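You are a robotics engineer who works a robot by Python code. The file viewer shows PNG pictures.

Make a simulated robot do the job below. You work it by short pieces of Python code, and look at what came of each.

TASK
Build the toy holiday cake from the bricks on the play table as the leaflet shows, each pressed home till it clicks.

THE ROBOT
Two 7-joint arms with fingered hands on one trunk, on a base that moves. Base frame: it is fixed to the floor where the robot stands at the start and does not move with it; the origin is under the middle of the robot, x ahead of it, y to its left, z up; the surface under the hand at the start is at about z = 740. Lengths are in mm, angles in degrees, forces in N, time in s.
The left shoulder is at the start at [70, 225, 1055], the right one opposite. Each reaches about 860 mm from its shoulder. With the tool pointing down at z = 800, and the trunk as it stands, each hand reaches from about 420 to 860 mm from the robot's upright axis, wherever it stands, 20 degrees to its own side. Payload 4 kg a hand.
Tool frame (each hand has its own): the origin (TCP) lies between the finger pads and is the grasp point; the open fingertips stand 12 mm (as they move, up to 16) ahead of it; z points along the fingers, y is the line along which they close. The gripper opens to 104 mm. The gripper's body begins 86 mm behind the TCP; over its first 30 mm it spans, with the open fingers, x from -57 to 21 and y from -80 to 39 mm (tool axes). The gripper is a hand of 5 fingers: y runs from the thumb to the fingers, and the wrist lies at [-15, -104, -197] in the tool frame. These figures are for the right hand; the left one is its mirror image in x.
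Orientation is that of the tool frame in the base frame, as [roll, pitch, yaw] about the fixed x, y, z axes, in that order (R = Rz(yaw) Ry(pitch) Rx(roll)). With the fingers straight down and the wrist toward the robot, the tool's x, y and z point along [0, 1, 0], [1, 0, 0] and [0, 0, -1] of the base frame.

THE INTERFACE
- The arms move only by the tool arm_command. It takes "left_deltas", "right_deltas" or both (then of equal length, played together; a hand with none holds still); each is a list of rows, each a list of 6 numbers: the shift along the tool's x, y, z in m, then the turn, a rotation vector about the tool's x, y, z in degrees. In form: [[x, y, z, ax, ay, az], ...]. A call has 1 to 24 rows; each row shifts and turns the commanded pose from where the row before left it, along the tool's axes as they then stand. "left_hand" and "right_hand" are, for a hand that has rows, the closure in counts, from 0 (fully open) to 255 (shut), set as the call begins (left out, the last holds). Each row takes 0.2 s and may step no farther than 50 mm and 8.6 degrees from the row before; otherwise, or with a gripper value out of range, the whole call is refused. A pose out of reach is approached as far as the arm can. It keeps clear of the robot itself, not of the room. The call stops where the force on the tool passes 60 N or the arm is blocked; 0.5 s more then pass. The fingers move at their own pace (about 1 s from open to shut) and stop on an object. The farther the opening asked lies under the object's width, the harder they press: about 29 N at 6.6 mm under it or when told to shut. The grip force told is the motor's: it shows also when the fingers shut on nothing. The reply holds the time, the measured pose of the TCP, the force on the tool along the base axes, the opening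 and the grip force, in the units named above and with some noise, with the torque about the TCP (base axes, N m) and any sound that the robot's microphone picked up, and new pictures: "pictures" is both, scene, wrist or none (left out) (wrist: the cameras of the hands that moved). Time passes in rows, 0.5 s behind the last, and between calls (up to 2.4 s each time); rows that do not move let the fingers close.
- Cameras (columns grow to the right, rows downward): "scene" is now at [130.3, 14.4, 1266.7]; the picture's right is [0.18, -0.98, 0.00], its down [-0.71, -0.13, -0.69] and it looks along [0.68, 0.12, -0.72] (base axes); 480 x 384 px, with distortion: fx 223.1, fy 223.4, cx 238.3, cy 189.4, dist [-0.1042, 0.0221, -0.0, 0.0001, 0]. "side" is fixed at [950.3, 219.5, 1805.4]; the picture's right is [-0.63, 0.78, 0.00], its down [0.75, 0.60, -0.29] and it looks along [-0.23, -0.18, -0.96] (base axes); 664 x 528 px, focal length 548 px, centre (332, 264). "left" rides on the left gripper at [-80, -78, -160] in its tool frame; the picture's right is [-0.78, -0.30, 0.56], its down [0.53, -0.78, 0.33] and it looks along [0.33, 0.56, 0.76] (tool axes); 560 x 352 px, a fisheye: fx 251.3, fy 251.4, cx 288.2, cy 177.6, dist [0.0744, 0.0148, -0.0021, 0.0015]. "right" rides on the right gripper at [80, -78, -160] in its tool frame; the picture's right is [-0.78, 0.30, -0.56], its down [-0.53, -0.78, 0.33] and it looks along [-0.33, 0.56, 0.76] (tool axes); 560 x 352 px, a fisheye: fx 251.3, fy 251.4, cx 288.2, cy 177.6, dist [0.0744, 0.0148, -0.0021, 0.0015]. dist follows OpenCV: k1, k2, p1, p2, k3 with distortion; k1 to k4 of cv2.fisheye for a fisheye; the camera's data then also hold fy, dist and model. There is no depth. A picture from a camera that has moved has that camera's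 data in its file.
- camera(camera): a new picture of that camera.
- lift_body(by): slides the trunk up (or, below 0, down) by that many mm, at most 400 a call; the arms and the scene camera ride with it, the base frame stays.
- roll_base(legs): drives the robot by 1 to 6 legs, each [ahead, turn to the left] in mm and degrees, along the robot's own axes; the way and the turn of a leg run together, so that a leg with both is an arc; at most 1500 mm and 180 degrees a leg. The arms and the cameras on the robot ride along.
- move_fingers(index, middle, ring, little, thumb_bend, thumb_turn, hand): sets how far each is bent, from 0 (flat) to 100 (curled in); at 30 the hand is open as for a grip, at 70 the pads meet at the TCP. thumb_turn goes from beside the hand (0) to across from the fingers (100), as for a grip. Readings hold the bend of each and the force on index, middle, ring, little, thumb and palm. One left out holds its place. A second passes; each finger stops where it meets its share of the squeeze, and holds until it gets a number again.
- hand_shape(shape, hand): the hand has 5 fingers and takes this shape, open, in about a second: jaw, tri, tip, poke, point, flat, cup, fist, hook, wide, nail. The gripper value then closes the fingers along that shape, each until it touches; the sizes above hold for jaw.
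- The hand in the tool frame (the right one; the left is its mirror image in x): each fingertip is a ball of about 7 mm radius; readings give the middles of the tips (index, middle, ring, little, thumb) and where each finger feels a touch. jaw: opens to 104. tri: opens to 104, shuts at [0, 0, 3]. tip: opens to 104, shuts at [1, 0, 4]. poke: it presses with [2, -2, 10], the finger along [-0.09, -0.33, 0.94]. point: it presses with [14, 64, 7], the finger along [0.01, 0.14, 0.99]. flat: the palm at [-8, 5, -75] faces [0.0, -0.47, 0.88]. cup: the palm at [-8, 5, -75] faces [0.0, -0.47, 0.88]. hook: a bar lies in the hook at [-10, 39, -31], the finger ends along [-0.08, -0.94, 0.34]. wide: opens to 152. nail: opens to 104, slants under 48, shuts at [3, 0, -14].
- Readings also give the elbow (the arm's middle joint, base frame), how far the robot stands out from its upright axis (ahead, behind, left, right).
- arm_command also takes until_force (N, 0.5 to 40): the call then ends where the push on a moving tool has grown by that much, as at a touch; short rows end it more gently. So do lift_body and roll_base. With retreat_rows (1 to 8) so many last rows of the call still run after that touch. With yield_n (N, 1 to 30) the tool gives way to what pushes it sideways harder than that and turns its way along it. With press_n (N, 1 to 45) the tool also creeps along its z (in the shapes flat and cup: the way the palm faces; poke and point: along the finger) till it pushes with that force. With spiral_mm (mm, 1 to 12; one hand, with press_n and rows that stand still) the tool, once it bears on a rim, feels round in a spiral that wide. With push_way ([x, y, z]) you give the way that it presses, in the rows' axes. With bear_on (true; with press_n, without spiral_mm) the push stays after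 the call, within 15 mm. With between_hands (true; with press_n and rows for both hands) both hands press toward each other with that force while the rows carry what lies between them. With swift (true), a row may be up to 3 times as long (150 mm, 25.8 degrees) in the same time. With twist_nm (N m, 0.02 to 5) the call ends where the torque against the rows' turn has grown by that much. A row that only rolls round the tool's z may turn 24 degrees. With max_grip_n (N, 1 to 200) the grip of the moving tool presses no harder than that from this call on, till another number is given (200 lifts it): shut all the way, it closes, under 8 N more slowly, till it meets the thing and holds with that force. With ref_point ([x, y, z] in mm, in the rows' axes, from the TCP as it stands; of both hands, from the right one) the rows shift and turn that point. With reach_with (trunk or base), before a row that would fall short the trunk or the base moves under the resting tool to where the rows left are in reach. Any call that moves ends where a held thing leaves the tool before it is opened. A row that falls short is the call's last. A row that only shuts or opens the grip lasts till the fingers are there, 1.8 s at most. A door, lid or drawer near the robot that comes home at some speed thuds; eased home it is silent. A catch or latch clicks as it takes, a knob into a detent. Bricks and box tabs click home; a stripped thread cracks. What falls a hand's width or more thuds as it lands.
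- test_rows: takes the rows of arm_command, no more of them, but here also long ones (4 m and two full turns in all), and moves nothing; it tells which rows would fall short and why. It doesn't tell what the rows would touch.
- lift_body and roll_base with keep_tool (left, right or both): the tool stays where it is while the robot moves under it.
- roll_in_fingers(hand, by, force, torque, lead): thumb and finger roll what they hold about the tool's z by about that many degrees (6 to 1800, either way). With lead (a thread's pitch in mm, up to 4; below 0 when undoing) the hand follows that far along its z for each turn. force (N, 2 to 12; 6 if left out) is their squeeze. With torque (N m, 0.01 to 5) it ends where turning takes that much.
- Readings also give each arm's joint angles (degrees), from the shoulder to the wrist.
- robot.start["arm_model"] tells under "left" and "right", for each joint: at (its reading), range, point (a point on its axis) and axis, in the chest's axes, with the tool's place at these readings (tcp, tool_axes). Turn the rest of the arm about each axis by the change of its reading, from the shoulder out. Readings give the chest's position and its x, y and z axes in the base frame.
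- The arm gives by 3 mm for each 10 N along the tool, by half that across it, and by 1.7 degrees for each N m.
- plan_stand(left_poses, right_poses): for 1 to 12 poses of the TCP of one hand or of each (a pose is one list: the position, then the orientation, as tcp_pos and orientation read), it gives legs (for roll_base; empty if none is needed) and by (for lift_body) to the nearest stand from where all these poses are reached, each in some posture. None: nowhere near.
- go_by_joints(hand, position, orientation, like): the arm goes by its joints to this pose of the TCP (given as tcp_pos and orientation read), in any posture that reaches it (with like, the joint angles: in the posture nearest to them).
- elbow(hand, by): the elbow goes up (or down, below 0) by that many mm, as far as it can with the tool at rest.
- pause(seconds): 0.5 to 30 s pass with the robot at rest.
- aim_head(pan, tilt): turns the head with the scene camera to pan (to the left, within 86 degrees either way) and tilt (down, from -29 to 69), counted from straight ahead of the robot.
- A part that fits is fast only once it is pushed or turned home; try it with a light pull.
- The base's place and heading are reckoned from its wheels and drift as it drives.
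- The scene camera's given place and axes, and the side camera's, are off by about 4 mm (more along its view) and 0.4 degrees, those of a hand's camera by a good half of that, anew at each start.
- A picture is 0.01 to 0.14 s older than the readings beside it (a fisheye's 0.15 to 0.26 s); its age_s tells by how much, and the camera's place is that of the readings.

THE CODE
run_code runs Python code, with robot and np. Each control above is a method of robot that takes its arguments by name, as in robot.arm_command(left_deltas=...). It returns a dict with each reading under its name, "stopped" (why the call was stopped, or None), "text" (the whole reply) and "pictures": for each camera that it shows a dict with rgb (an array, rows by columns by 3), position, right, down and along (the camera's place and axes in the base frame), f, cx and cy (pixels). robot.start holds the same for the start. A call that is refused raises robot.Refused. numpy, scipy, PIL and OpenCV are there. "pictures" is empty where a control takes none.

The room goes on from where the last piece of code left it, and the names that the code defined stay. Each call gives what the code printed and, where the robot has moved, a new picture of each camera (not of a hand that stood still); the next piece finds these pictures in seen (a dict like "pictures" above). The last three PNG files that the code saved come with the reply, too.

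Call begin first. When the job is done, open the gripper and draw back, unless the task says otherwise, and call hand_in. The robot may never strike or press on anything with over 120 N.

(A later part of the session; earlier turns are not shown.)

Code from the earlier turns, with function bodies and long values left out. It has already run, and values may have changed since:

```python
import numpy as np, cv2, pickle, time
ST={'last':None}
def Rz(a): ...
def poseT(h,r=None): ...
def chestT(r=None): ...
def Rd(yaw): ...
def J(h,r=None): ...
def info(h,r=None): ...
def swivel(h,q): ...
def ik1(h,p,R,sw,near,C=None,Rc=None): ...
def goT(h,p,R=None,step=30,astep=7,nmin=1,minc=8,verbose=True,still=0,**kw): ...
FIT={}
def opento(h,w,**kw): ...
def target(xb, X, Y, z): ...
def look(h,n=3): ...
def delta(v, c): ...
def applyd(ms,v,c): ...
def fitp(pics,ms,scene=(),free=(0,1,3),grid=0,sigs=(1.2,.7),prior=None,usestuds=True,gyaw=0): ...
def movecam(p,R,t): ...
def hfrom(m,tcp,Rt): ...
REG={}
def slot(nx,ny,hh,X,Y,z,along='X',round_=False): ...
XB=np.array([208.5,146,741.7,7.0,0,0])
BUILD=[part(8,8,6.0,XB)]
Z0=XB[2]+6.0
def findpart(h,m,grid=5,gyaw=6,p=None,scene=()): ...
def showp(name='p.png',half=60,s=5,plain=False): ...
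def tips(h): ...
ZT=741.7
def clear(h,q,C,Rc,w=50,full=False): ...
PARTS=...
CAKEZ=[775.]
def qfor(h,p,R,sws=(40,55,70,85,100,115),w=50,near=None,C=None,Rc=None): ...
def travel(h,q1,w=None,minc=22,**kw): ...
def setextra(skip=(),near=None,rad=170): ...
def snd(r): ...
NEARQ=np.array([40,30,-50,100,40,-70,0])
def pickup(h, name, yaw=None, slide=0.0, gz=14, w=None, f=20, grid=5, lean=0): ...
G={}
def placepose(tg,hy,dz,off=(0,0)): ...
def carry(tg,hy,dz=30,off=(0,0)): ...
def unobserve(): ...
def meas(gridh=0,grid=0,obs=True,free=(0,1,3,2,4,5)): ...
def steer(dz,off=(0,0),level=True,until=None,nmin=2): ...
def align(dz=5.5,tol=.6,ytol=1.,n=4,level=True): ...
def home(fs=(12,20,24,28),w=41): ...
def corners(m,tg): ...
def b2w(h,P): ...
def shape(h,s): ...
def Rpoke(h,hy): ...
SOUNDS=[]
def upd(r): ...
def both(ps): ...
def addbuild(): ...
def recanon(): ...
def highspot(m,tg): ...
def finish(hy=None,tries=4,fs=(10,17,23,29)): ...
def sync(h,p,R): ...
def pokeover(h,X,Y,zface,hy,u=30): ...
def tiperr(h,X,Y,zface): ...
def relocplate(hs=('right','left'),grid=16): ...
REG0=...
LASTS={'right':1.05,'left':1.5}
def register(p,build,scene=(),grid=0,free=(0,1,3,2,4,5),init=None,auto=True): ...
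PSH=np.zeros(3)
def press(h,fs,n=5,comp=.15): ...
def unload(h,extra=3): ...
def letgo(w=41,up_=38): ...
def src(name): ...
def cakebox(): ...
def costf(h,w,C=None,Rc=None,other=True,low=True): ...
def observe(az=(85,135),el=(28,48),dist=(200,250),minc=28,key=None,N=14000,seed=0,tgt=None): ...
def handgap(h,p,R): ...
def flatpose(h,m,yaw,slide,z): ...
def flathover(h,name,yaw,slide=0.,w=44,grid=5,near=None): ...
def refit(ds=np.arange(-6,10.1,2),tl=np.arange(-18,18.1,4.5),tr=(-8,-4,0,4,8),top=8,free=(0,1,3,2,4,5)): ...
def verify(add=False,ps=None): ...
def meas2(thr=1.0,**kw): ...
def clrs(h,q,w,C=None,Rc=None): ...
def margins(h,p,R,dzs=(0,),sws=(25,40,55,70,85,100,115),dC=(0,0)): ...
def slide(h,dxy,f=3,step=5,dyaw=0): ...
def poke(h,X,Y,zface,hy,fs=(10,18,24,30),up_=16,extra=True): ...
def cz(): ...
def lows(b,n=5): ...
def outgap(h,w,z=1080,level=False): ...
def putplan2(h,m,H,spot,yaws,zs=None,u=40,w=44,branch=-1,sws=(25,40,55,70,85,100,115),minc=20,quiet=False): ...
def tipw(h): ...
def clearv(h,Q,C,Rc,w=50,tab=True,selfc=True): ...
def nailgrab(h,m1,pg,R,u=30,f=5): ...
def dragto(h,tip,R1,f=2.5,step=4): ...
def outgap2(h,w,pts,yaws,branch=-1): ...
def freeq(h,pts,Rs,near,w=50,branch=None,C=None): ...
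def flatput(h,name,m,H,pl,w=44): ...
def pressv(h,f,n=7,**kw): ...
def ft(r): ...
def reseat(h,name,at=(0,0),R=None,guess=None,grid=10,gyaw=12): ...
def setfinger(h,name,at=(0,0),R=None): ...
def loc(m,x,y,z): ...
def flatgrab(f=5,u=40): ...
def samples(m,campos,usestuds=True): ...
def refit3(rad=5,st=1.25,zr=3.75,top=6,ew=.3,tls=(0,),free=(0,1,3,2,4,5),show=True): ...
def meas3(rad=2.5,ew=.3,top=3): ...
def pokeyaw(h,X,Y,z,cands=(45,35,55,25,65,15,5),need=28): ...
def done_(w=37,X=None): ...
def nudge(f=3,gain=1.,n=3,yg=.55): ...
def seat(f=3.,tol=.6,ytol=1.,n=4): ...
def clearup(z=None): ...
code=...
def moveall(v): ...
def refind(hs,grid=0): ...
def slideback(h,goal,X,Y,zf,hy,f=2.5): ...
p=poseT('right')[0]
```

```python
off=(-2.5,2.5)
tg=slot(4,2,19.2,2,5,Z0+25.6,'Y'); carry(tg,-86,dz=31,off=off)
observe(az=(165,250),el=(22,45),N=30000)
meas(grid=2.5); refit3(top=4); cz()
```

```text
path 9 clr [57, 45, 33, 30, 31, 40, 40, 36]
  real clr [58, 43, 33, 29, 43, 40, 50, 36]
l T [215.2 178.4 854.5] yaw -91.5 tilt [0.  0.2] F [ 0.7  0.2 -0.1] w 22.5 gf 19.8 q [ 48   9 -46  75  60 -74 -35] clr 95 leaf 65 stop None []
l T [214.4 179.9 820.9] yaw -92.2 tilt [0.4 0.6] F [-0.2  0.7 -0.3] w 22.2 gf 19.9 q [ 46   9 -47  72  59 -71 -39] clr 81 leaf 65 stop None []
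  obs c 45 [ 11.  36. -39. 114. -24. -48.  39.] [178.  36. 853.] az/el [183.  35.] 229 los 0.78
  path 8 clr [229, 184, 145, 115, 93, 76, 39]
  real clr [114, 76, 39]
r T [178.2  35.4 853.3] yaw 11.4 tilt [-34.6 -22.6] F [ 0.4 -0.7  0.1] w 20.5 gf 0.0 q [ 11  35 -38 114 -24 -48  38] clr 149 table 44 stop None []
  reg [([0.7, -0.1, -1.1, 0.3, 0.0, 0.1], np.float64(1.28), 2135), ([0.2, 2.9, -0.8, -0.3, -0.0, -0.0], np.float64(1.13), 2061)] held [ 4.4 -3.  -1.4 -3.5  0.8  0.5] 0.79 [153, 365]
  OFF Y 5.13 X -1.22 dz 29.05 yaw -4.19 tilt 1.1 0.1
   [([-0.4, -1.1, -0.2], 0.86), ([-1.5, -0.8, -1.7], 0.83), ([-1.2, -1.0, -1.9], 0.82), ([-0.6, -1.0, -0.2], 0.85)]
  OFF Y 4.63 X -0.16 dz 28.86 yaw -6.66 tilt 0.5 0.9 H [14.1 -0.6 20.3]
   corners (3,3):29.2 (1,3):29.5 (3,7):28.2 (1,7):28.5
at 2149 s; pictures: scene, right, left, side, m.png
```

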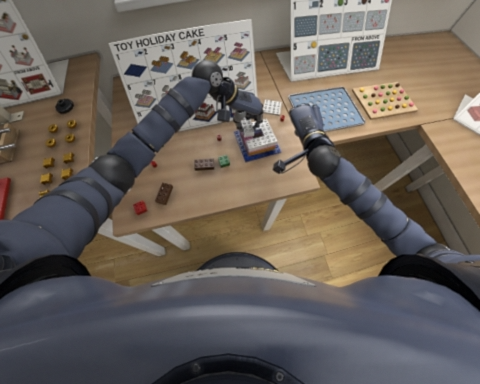

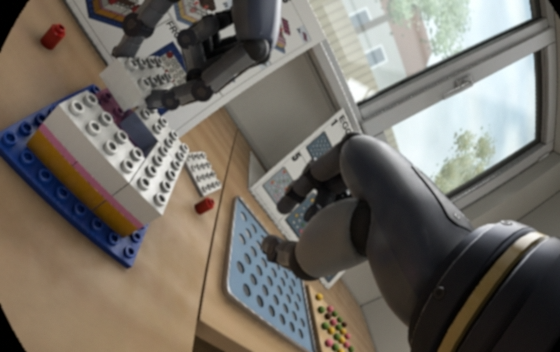

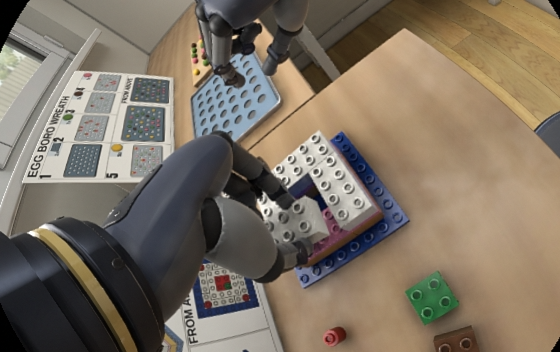

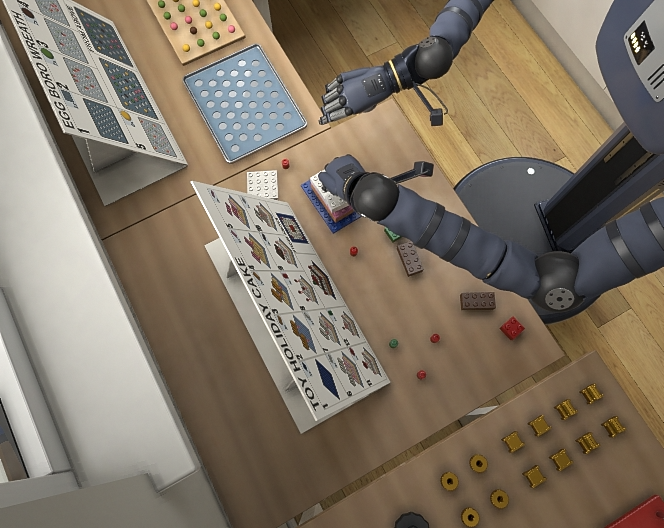

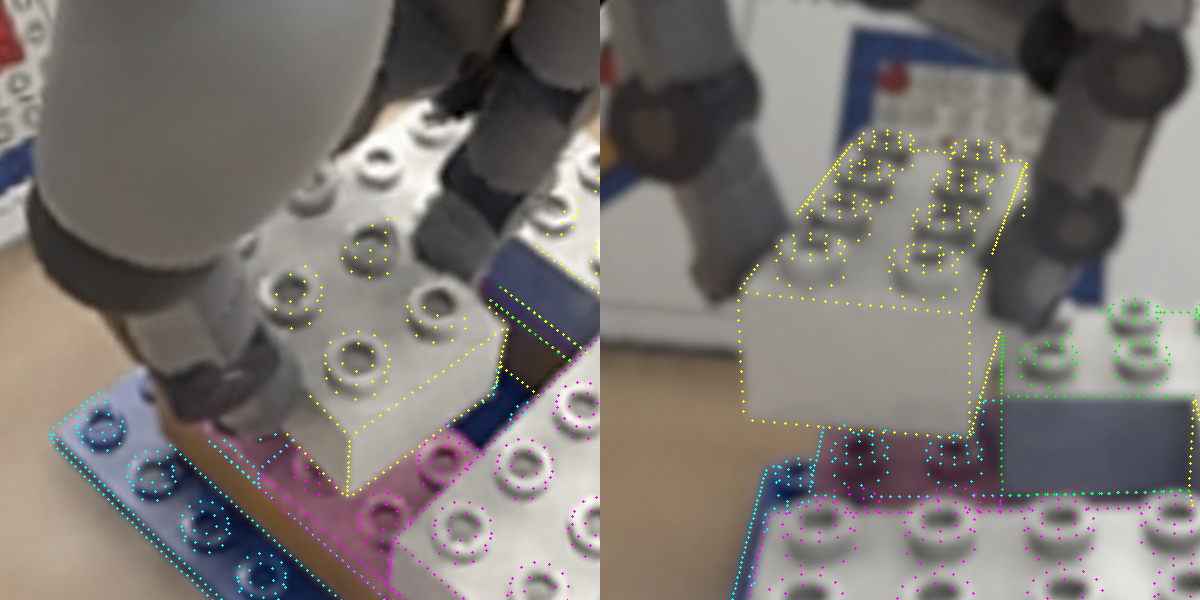

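```python
steer(27,off); o=meas3()
if abs(o[3])>2 or np.hypot(o[0]-2.5,o[1]-2.5)>1.5: steer(27,off); o=meas3()
cz(); print(np.round(tips('left'),1), ST['last']['left_finger forces'], ST['last']['left_touch'])
```

```text
reg [([0.6, 0.9, -1.7, 0.4], 1.24), ([-0.3, 2.0, -1.4, -0.2], 1.13)]
   [([-1.1, 0.8, -2.4], 0.85), ([-1.0, 0.9, -2.0], 0.85), ([-1.0, 0.9, -2.4], 0.85)]
  OFF Y 2.38 X -1.34 dz 24.87 yaw 0.78 tilt 1.0 4.1 H [13.  -1.5 22.7]
   corners (3,3):26.9 (1,3):27.4 (3,7):22.3 (1,7):22.8
[[ -0.4  18.9   4.1]
 [  0.3 -21.9   2.9]] [19.7, 0.0, 0.0, 0.0, 19.6, 0.0] [[-0.8, 15.9, 3.8], None, None, None, [0.2, -17.0, 3.2]]
at 2151 s; pictures: scene, left, side, m.png
```

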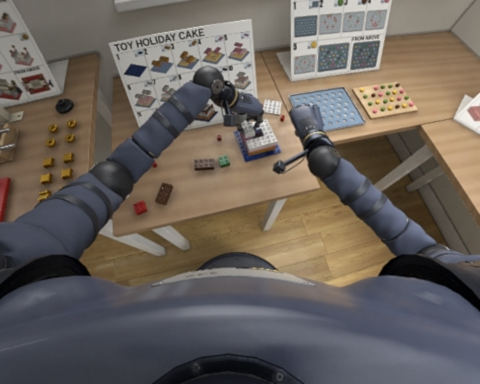

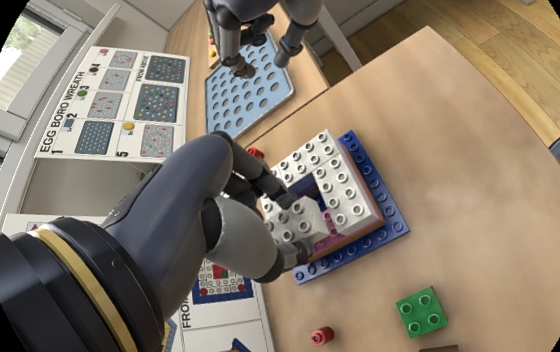

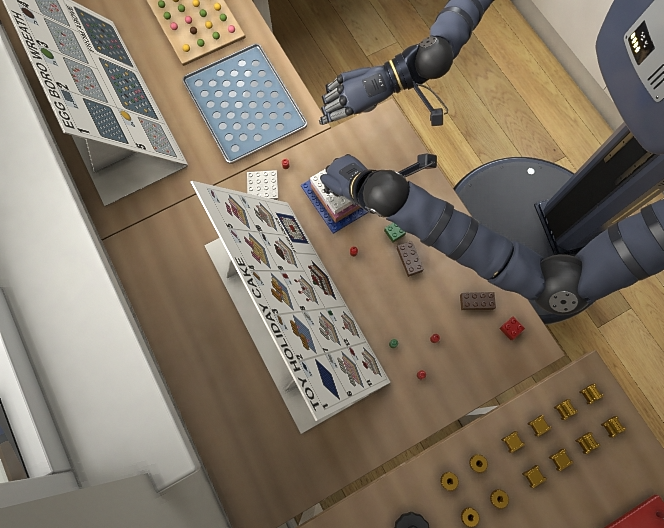

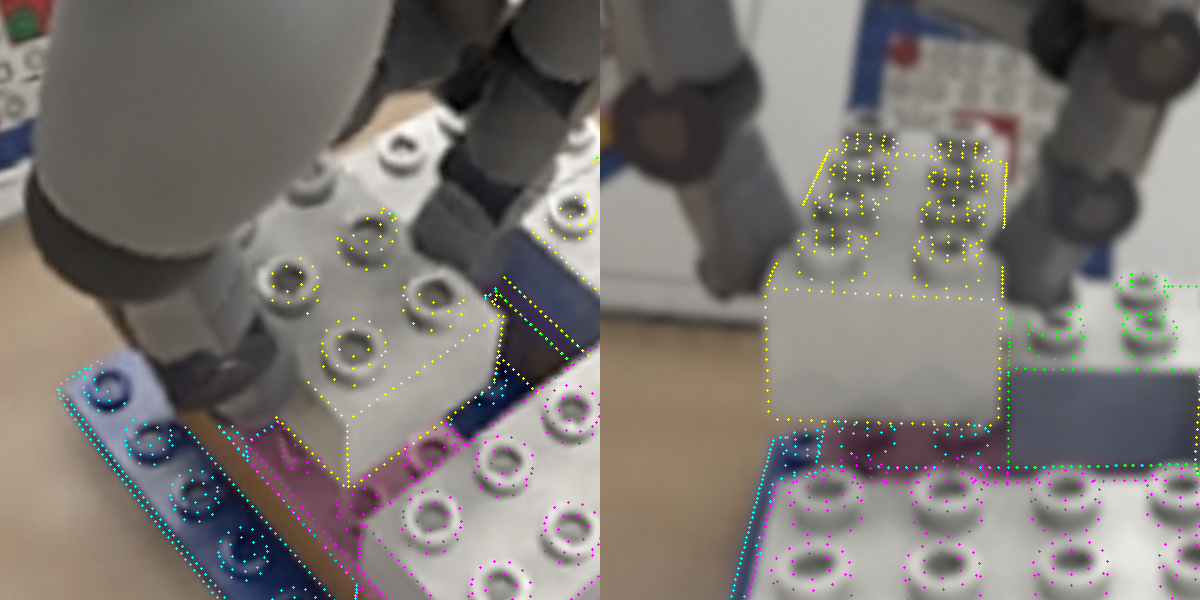

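```python
observe(az=(205,250),el=(36,55),N=40000)
G['H']=hfrom(dict(G['mm'],x=np.r_[G['mm']['x'][:3]+[0,0,2.5],G['mm']['x'][3],0,0]),G['ps'][0]['tcp'],G['ps'][0]['Rt'])
meas(grid=2.5); refit3(top=6); cz()
```

```text
obs c 44 [ 37.  46. -60.  95.  11. -22.  35.] [243.  33. 829.] az/el [209.  41.] 215 los 0.67
  path 7 clr [40, 47, 43, 43, 42, 41]
  real clr [54, 47, 43, 46, 43, 42]
r T [242.   34.7 828. ] yaw 23.7 tilt [-28.5 -12.2] F [ 0.3  0.  -0.7] w 20.5 gf 0.1 q [ 38  46 -60  95  11 -22  35] clr 111 leaf 58 stop None []
  reg [([0.5, 1.1, -1.1, 0.5, 0.1, 0.1], np.float64(1.25), 2174), ([-0.5, 2.4, -0.7, 0.0, 0.1, 0.1], np.float64(1.15), 2567)] held [ 0.3  0.6 -0.7  1.5 -0.2  0.3] 0.95 [156, 321]
  OFF Y 2.71 X -1.47 dz 26.25 yaw 2.04 tilt -0.2 0.3
   [([-0.1, 0.2, 0.0], 0.94), ([-0.0, 0.2, 0.0], 0.93), ([-0.1, 0.2, 0.0], 0.94), ([0.0, -0.1, 0.0], 0.93), ([-0.0, 0.2, 0.0], 0.94), ([1.3, -1.3, -4.0], 0.67)]
  OFF Y 2.66 X -1.64 dz 26.27 yaw 1.89 tilt 0.2 0.4 H [13.3 -2.2 20.8]
   corners (3,3):26.4 (1,3):26.5 (3,7):26.0 (1,7):26.1
at 2157 s; pictures: scene, right, side, m.png
```

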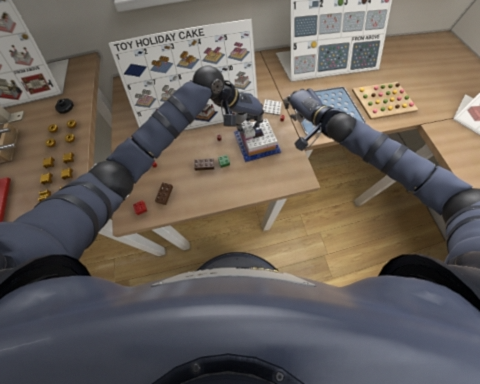

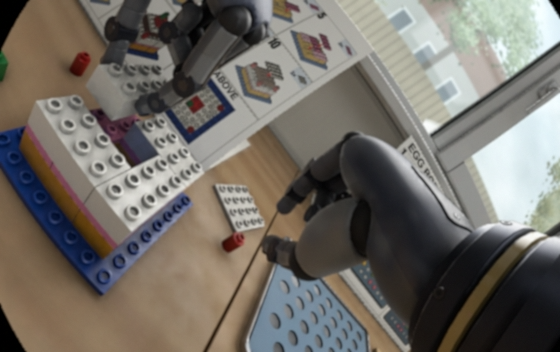

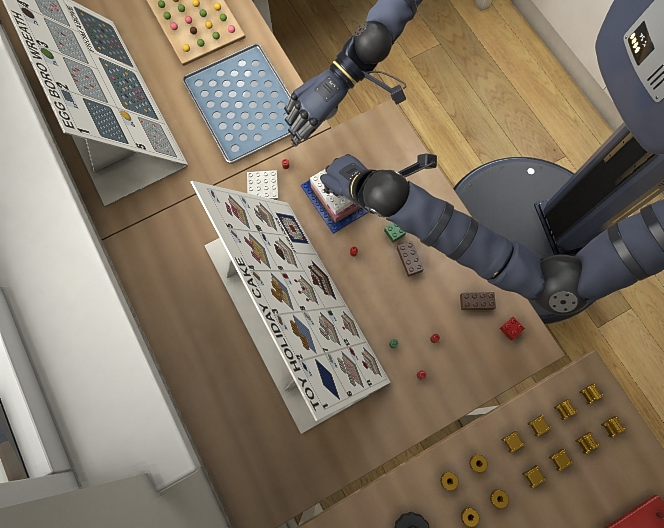

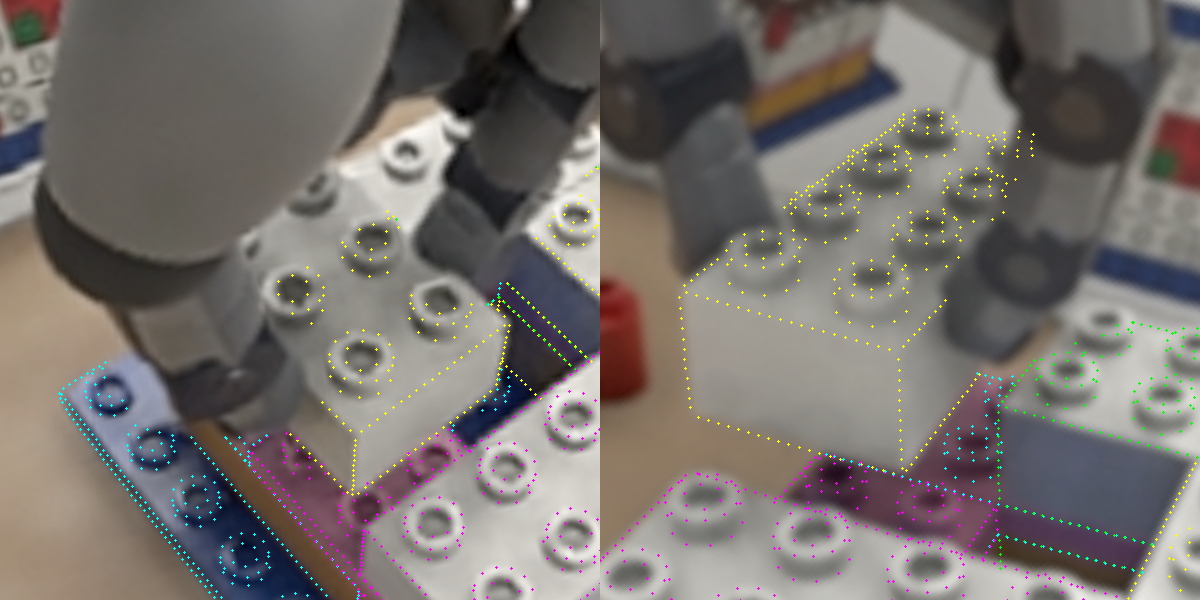

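```python
steer(25,off); o=meas3()
steer(12,off,until=3); meas3(); steer(7,(-.4,.4),until=3); o=meas3(); cz()
```

```text
reg [([-0.1, 0.9, -1.2, 0.4], 1.29), ([-0.5, 2.4, -0.8, 0.0], 1.16)]
   [([0.4, 0.1, -0.2], 0.94), ([0.4, 0.1, -0.2], 0.93), ([0.4, 0.1, -0.2], 0.93)]
  OFF Y 2.18 X -2.25 dz 24.43 yaw -0.45 tilt 0.2 -0.0 H [13.7 -2.3 21. ]
  reg [([0.5, -0.1, -1.2, 0.4], 1.31), ([-0.5, 2.3, -0.8, 0.2], 1.16)]
   [([-0.9, -2.5, 0.3], 0.91), ([-0.9, -2.5, 0.3], 0.92), ([-0.9, -2.6, 0.3], 0.92)]
  OFF Y 3.15 X -1.77 dz 13.30 yaw -1.69 tilt -0.2 -0.9 H [12.7  0.1 20.7]
  reg [([-0.5, 0.4, -1.7, 0.3], 1.32), ([-0.4, 2.4, -0.9, 0.4], 1.17)]
   [([0.6, 0.6, -1.4], 0.97), ([0.6, 0.6, -1.4], 0.97), ([0.6, 0.6, -1.4], 0.97)]
  OFF Y 1.31 X -0.51 dz 7.16 yaw -0.13 tilt 0.5 0.3 H [13.3 -0.5 22.1]
   corners (3,3):7.2 (1,3):7.5 (3,7):6.9 (1,7):7.1
at 2163 s; pictures: scene, left, side, m.png
```

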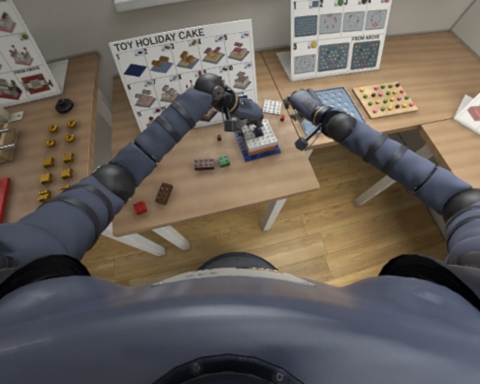

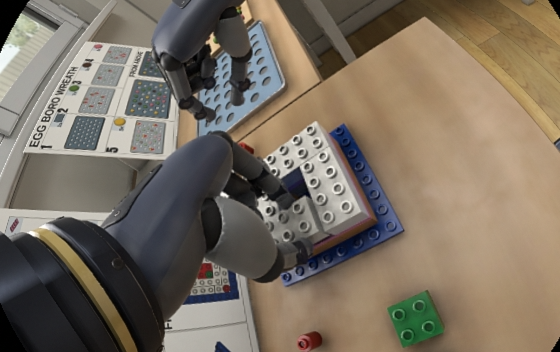

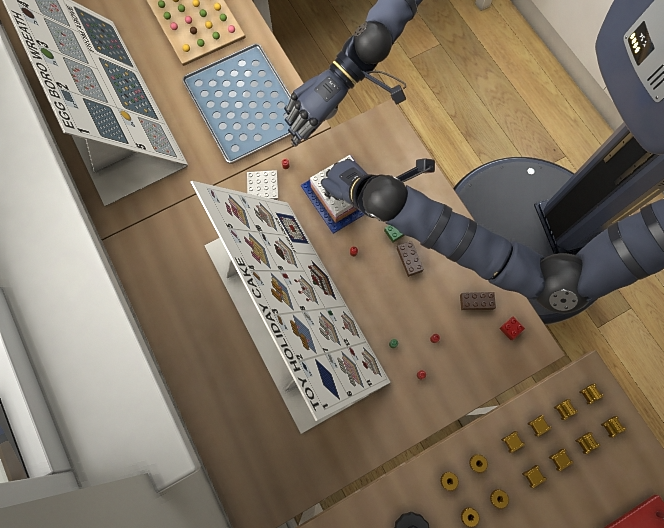

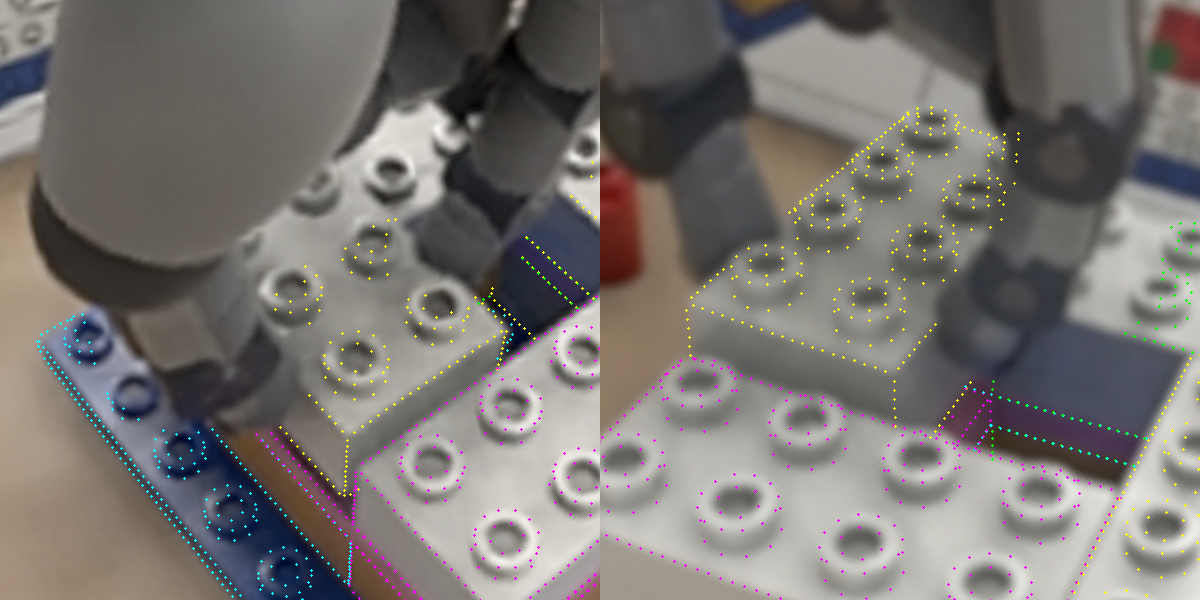

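```python
steer(5.8,(0,0),until=3)
ok=seat(); print('seat',ok); cz()
```

```text
press 3.0 z 796.6 F [-0.2  0.6  1.8] w 22.5 
  reg [([0.6, 0.3, -1.7, 0.4], 1.33), ([-0.4, 2.5, -0.8, 0.4], 1.18)]
   [([0.6, 1.6, 0.5], 1.02), ([0.6, 1.6, 0.6], 1.02), ([0.6, 1.6, 0.6], 1.02)]
  OFF Y 0.88 X -0.04 dz 3.83 yaw 0.81 tilt -0.1 0.4 H [14.  -2.  21.5]
   nudge F [0.2 0.4 2.3] [] None
  reg [([-0.6, 0.2, -2.8, 0.4], 1.3), ([-0.2, 2.6, -0.7, 0.6], 1.18)]
   [([-2.4, -0.6, -0.3], 0.99), ([-2.4, -1.0, -0.2], 1.0), ([-2.4, -0.9, -0.1], 1.0)]
  OFF Y -0.21 X 0.43 dz 3.40 yaw -0.19 tilt -0.4 -0.1 H [11.6 -1.2 21.6]
seat True
   corners (3,3):3.4 (1,3):3.2 (3,7):3.6 (1,7):3.4
at 2168 s; pictures: scene, left, side, m.png
```

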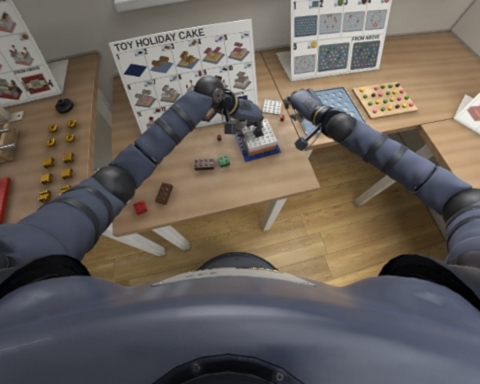

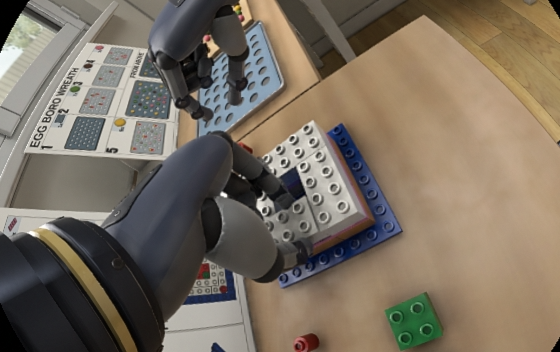

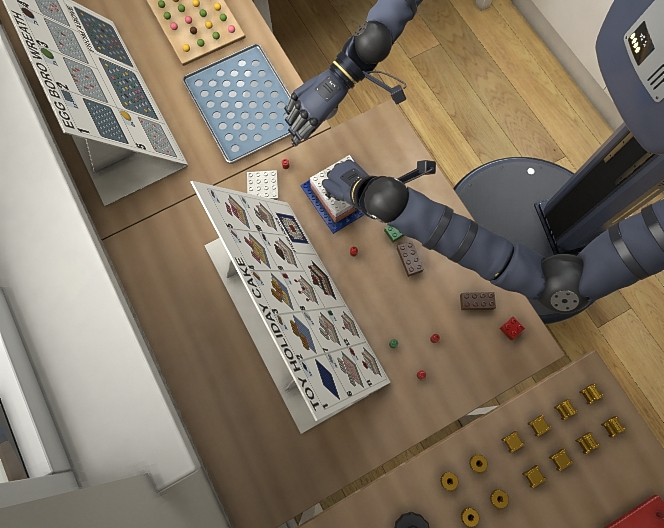

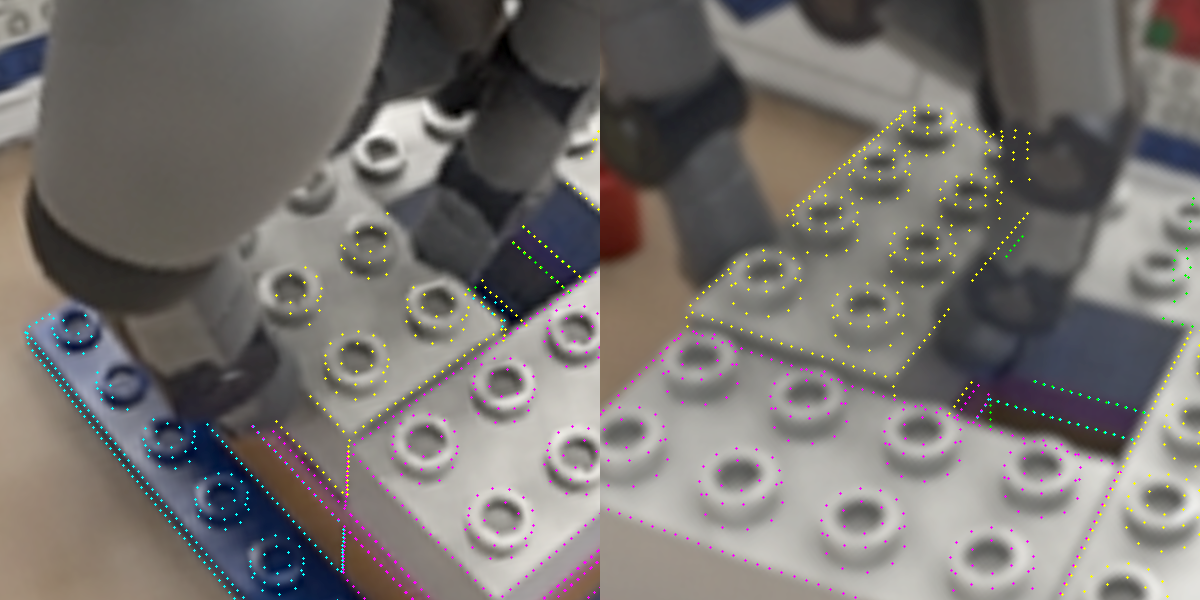

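```python
press('left',[6]); ck=done_(40)
```

```text
press 6 z 794.7 F [-0.1  0.7  4.6] w 22.6 
   open F [-0.2  0.4  1.3]
  FINAL Y 0.22 X -0.06 dz 3.13 yaw 0.05 tilt 0.5 -0.7 s [1.31, 1.31, 1.31] reg [[0.9, -1.7, -2.1, 0.5, 0.2, 0.1], [-0.2, 2.3, -0.8, 0.6, 0.2, 0.9]]
   corners (3,3):2.6 (1,3):2.9 (3,7):3.4 (1,7):3.7
  poke yaw -45
  poke at 2.0 5.0 corners [2.6 2.9 3.4 3.7]
   press 4 z 803.1 F [-0.3  0.4  2.3] w 0.0 
   press 10 z 801.1 F [-1.6  1.1  8.2] w 0.0 
   press 17 z 800.7 F [ 0.3  1.2 15.7] w 0.0 
   press 23 z 800.1 F [-2.1  3.2 21.8] w 0.0 
   >>> heard: click at 2188.9
   press 29 z 798.2 F [-4.8  5.7 27.6] w 0.0 
   tip at [ 1.8 -1.6  2.9]
  FINAL Y -0.07 X -0.61 dz 0.11 yaw 0.92 tilt 1.3 -0.5 s [1.15, 1.15, 1.15] reg [[4.0, -3.3, -2.6, -0.3, 0.3, -0.2], [4.7, -0.4, -1.0, 0.0, 0.1, 0.8]]
   corners (3,3):-0.5 (1,3):0.2 (3,7):0.1 (1,7):0.7
CLICK True
at 2192 s; pictures: scene, left, side, m.png
```

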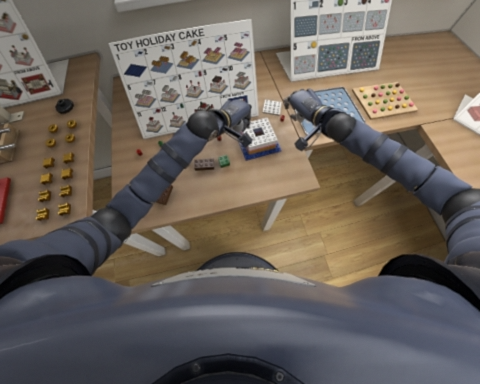

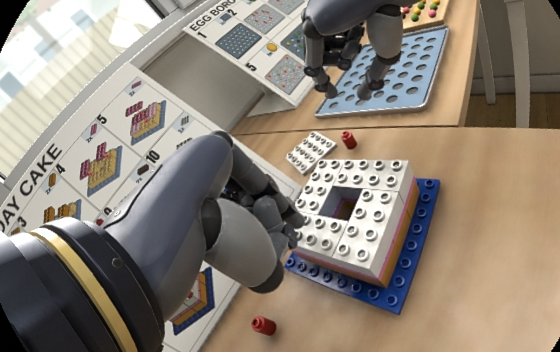

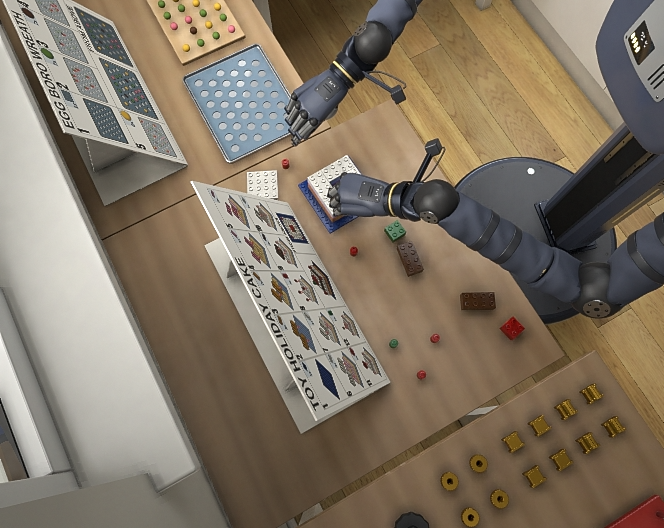

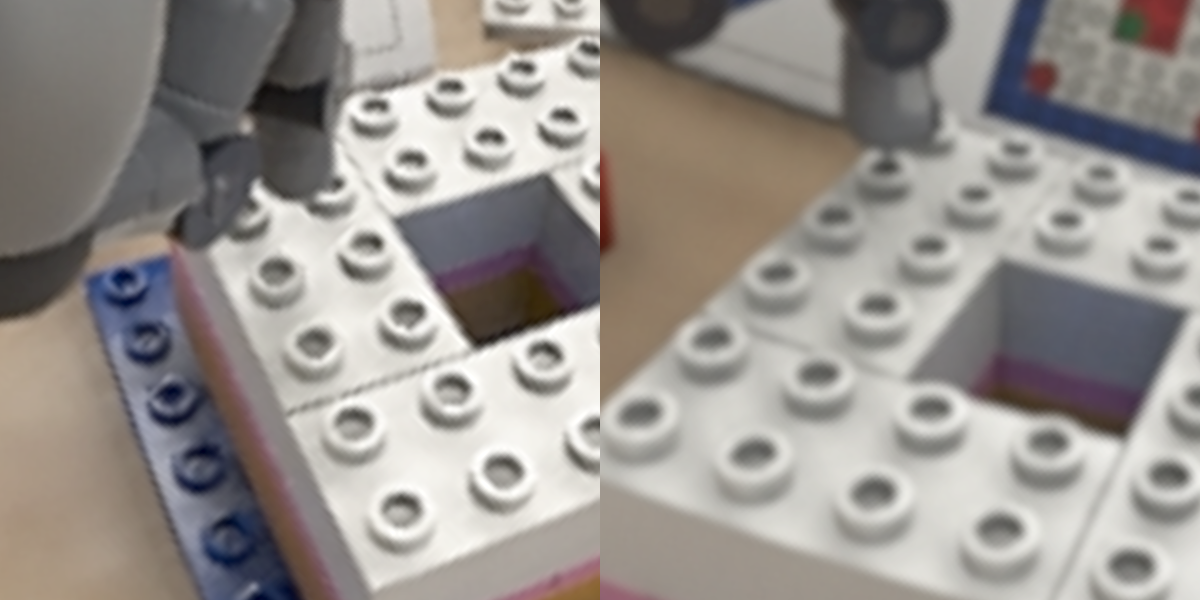

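```python
clearup()
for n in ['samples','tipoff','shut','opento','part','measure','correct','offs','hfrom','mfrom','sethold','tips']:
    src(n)
```

```text
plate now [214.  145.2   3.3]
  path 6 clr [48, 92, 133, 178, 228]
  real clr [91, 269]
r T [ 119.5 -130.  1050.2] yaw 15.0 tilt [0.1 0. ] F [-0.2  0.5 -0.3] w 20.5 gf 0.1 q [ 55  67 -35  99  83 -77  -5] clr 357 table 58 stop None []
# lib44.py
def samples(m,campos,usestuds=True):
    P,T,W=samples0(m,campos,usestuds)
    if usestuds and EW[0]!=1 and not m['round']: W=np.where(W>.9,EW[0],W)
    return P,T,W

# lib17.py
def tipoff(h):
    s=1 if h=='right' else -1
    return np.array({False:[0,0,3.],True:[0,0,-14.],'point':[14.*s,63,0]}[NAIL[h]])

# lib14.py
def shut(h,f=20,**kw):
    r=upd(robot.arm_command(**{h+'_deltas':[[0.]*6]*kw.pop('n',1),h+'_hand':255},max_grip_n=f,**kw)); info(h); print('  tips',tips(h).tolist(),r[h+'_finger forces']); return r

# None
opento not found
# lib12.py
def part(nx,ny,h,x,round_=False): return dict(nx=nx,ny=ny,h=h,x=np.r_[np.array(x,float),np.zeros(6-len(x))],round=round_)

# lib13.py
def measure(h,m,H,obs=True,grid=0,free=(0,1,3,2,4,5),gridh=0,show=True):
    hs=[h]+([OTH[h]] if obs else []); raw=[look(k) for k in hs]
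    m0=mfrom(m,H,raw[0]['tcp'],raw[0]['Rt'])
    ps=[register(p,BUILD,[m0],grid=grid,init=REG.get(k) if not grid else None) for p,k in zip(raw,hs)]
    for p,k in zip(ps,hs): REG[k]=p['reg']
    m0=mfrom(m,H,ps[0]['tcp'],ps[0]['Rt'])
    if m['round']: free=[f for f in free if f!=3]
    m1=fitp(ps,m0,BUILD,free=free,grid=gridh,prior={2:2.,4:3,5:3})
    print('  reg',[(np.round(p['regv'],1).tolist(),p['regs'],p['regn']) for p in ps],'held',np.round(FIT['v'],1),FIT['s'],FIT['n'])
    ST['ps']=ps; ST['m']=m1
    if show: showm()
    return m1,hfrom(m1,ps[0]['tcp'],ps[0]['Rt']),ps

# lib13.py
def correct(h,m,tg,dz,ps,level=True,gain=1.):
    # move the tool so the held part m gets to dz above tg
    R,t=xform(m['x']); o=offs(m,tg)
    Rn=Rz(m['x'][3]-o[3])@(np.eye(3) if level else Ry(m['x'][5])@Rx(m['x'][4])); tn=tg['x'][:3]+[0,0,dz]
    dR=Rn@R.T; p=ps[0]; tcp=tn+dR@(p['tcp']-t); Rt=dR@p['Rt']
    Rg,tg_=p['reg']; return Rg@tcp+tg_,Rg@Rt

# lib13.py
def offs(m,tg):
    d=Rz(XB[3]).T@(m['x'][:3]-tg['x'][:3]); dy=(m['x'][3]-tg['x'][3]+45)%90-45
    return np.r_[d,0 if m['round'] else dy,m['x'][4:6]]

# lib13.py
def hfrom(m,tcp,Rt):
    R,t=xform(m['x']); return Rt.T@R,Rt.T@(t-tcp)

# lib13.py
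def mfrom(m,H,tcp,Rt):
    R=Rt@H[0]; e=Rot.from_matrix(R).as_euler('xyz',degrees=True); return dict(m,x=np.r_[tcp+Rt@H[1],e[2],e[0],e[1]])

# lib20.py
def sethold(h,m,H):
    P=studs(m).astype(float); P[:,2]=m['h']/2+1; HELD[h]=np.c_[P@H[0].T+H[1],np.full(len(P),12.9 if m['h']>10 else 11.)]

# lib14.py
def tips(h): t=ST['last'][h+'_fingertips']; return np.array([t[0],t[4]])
at 2197 s; pictures: scene, right, left, side
```

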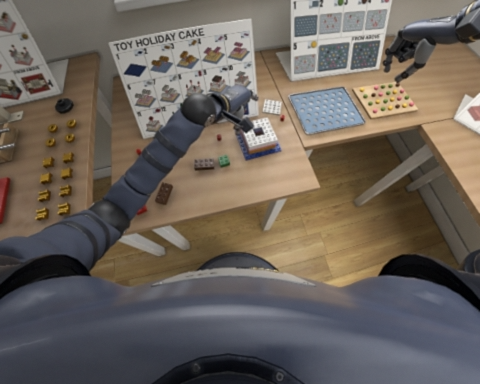

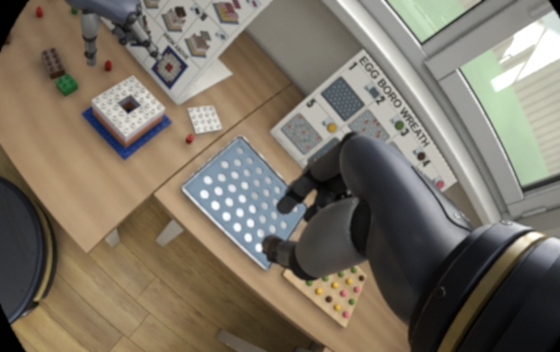

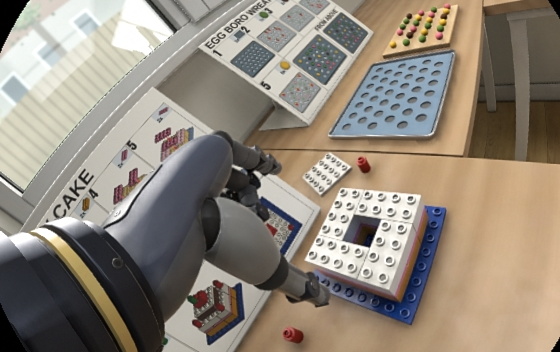

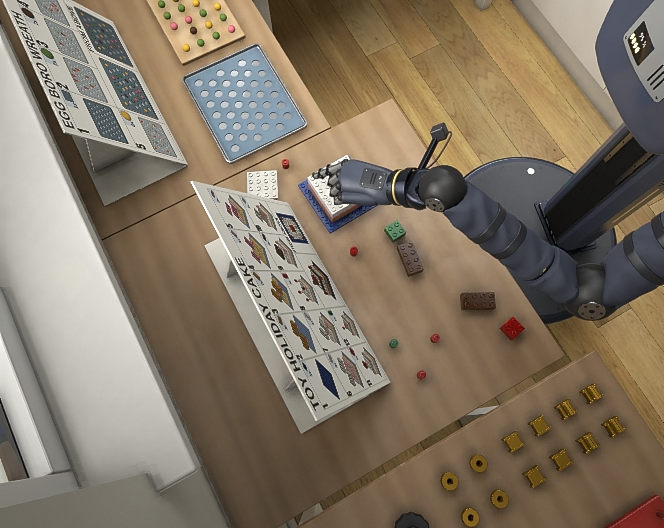

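```python
code='''
def roundhover(h,name,yaw,gz=12,w=30,grid=5,dx=0):
    m=PARTS[name]; setextra([name],m['x']); R=Rd(yaw); opento(h,w)
    tp=lambda m1:np.r_[m1['x'][:2],ZT+gz]-R@np.array([dx,0,3.])
    travel(h,qfor(h,tp(m)+[0,0,40],R,sws=(40,55,70,85),w=w,near=NEARQ),w)
    m1,pic=findpart(h,m,grid=grid); showp()
    if FIT['s']<.6: raise RuntimeError('part not found')
    p=tp(m1); C,Rc=chestT(); q,mg=ik1(h,p,R,swivel(h,J(h)),J(h)); c=clear(h,q,C,Rc,w,True); print('  grasp clr',c)
    if c[0]<14: raise RuntimeError('tight')
    goT(h,p+[0,0,22],R,step=8,verbose=False); m1,pic=findpart(h,m1,grid=2.5); p=tp(m1)
    goT(h,p+[0,0,18],R,step=8,verbose=False); r=goT(h,p,R,step=4,until_force=4,verbose=False)
    if r['stopped']: info(h); raise RuntimeError('touched')
    m1,pic=findpart(h,m1,grid=2.5); showp('h.png'); PARTS[name]=m1
    print('  in tool',np.round(hfrom(m1,pic['tcp'],pic['Rt'])[1],1),'tips',tips(h).tolist())
    return m1
'''
open('lib48.py','w').write(code); exec(code)
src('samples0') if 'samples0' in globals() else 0
import inspect
m1=roundhover('left','red3',-45,gz=11)
```

```text
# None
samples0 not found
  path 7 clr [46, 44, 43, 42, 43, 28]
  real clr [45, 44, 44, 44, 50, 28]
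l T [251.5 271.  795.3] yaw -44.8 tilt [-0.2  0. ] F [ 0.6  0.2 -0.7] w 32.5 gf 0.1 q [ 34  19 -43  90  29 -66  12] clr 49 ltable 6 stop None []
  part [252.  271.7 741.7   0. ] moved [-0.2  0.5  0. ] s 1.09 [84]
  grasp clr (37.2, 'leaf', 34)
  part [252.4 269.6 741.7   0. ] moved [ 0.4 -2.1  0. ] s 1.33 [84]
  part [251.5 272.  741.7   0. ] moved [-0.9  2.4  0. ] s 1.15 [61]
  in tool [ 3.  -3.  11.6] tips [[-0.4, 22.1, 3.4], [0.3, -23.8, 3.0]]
at 2210 s; pictures: scene, left, side, p.png, h.png
```

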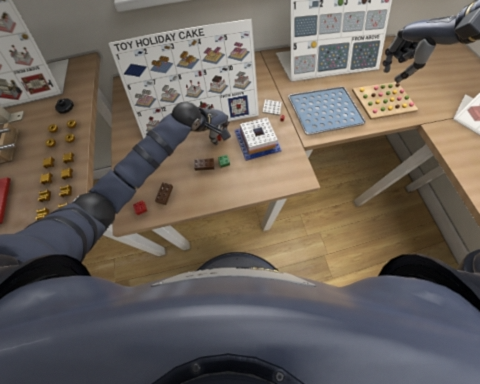

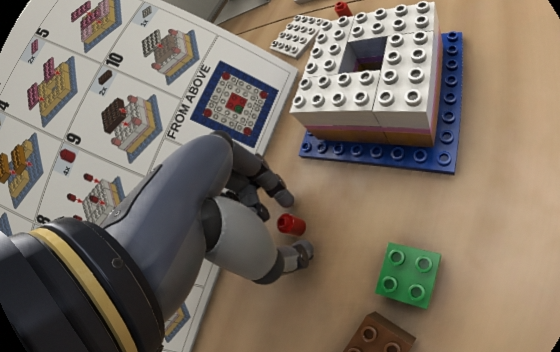

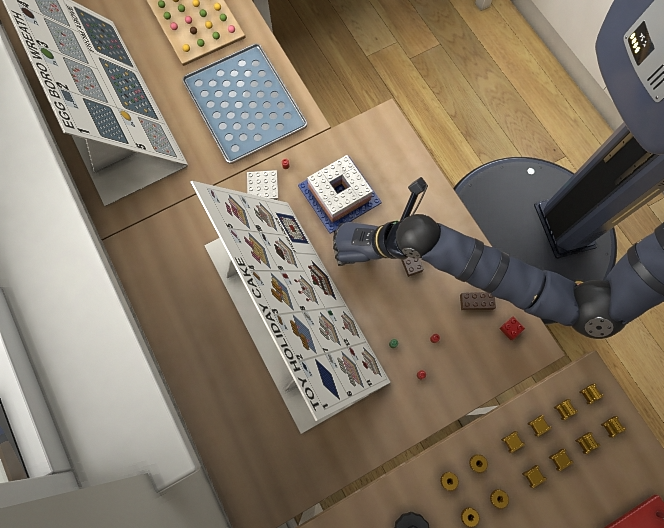

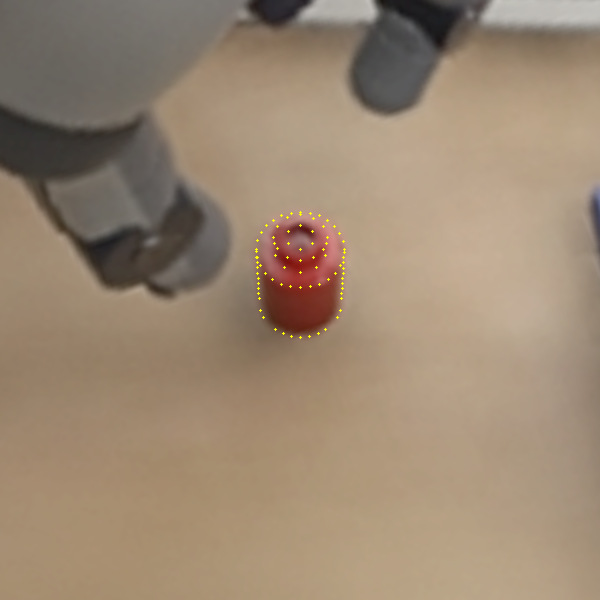

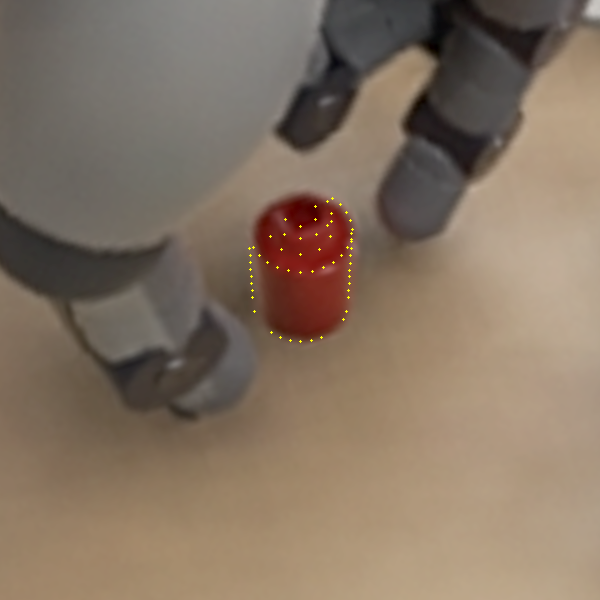

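```python
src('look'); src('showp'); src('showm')
for i in range(3):
    p=look('left',2); pr=register(p,BUILD,[PARTS['red3']],init=REG.get('left'),auto=False)
    m1=fitp([pr],PARTS['red3'],(),free=(0,1),grid=2.5)
    print(np.round(pr['regv'],1),pr['regs'],np.round(p['tcp'],1),np.round(pr['tcp'],1),np.round(m1['x'][:3],1),np.round(hfrom(m1,pr['tcp'],pr['Rt'])[1],1),FIT['s'])
```

```text
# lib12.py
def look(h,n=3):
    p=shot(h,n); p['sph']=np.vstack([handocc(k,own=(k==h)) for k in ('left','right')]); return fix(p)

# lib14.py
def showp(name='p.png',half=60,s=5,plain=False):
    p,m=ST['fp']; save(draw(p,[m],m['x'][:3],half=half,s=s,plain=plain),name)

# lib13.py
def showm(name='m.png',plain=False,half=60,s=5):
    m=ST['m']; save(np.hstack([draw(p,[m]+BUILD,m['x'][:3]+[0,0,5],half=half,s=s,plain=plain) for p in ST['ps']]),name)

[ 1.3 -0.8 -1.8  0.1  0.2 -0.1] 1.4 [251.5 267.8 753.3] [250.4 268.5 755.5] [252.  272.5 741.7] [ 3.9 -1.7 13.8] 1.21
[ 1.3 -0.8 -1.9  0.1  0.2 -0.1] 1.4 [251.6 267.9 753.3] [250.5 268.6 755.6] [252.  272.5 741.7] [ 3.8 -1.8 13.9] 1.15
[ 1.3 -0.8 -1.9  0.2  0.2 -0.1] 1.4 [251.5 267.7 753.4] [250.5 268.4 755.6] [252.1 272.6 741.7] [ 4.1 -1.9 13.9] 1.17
at 2212 s; pictures: scene, side
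```

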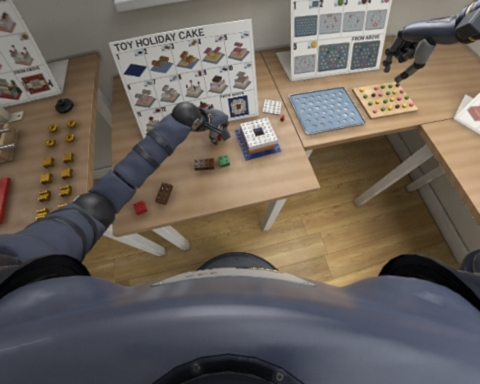

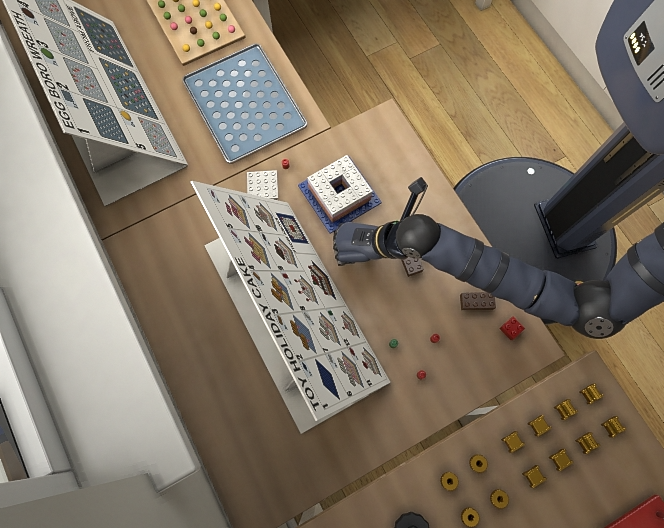

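```python
code='''
ZB={'left':-2.,'right':-.5}
def roundin(h,name,usereg=True):
    p=look(h,2); pr=None
    if usereg:
        try:
            pr=REG0(p,BUILD,[PARTS[name]],0,(0,1,3,2,4,5),REG.get(h))
            if pr['regs']<.85 or sum(np.atleast_1d(pr['regn']))<600: pr=None
        except Exception as e: pr=None
    if pr is None: pr=movecam(p,np.eye(3),np.array([0,0,ZB[h]])); print('   (no reg)')
    m1=fitp([pr],PARTS[name],(),free=(0,1),grid=5); ST['fp']=(pr,m1); H=hfrom(m1,pr['tcp'],pr['Rt'])
    print('  in tool',np.round(H[1],1),'s',FIT['s'],'tips',tips(h).tolist()); return m1,H
def toolshift(h,d,n=3):
    upd(robot.arm_command(**{h+'_deltas':[[float(x) for x in np.array(d)/1000/n]+[0.]*3]*n+[[0.]*6]}))
def roundcentre(h,name,gz=13.,w=22,tol=.8,usereg=True):
    m1,H=roundin(h,name,usereg)
    for i in range(4):
        t=tips(h); e=H[1]-np.array([t[:,0].mean(),t[:,1].mean(),gz+3.3])
        if i and abs(e[0])<tol and abs(e[1])<1.8 and abs(e[2])<1.3: break
        toolshift(h,e)
        if i==0: opento(h,w)
        m1,H=roundin(h,name,usereg)
    showp('h.png'); return m1,H
'''
open('lib49.py','w').write(code); exec(code)
m1,H=roundcentre('left','red3')
```

```text
in tool [ 4.2 -1.9 14. ] s 1.2 tips [[-0.4, 22.1, 3.4], [0.3, -23.8, 3.0]]
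  in tool [-0.9  0.3 16.1] s 1.27 tips [[-0.3, 18.2, 3.7], [0.2, -19.2, 3.7]]
  in tool [-0.5  0.  18.1] s 1.31 tips [[-0.3, 18.2, 3.7], [0.2, -19.2, 3.7]]
  in tool [-0.7  0.6 16.7] s 1.18 tips [[-0.3, 18.2, 3.7], [0.2, -19.2, 3.7]]
at 2218 s; pictures: scene, left, side, h.png
```

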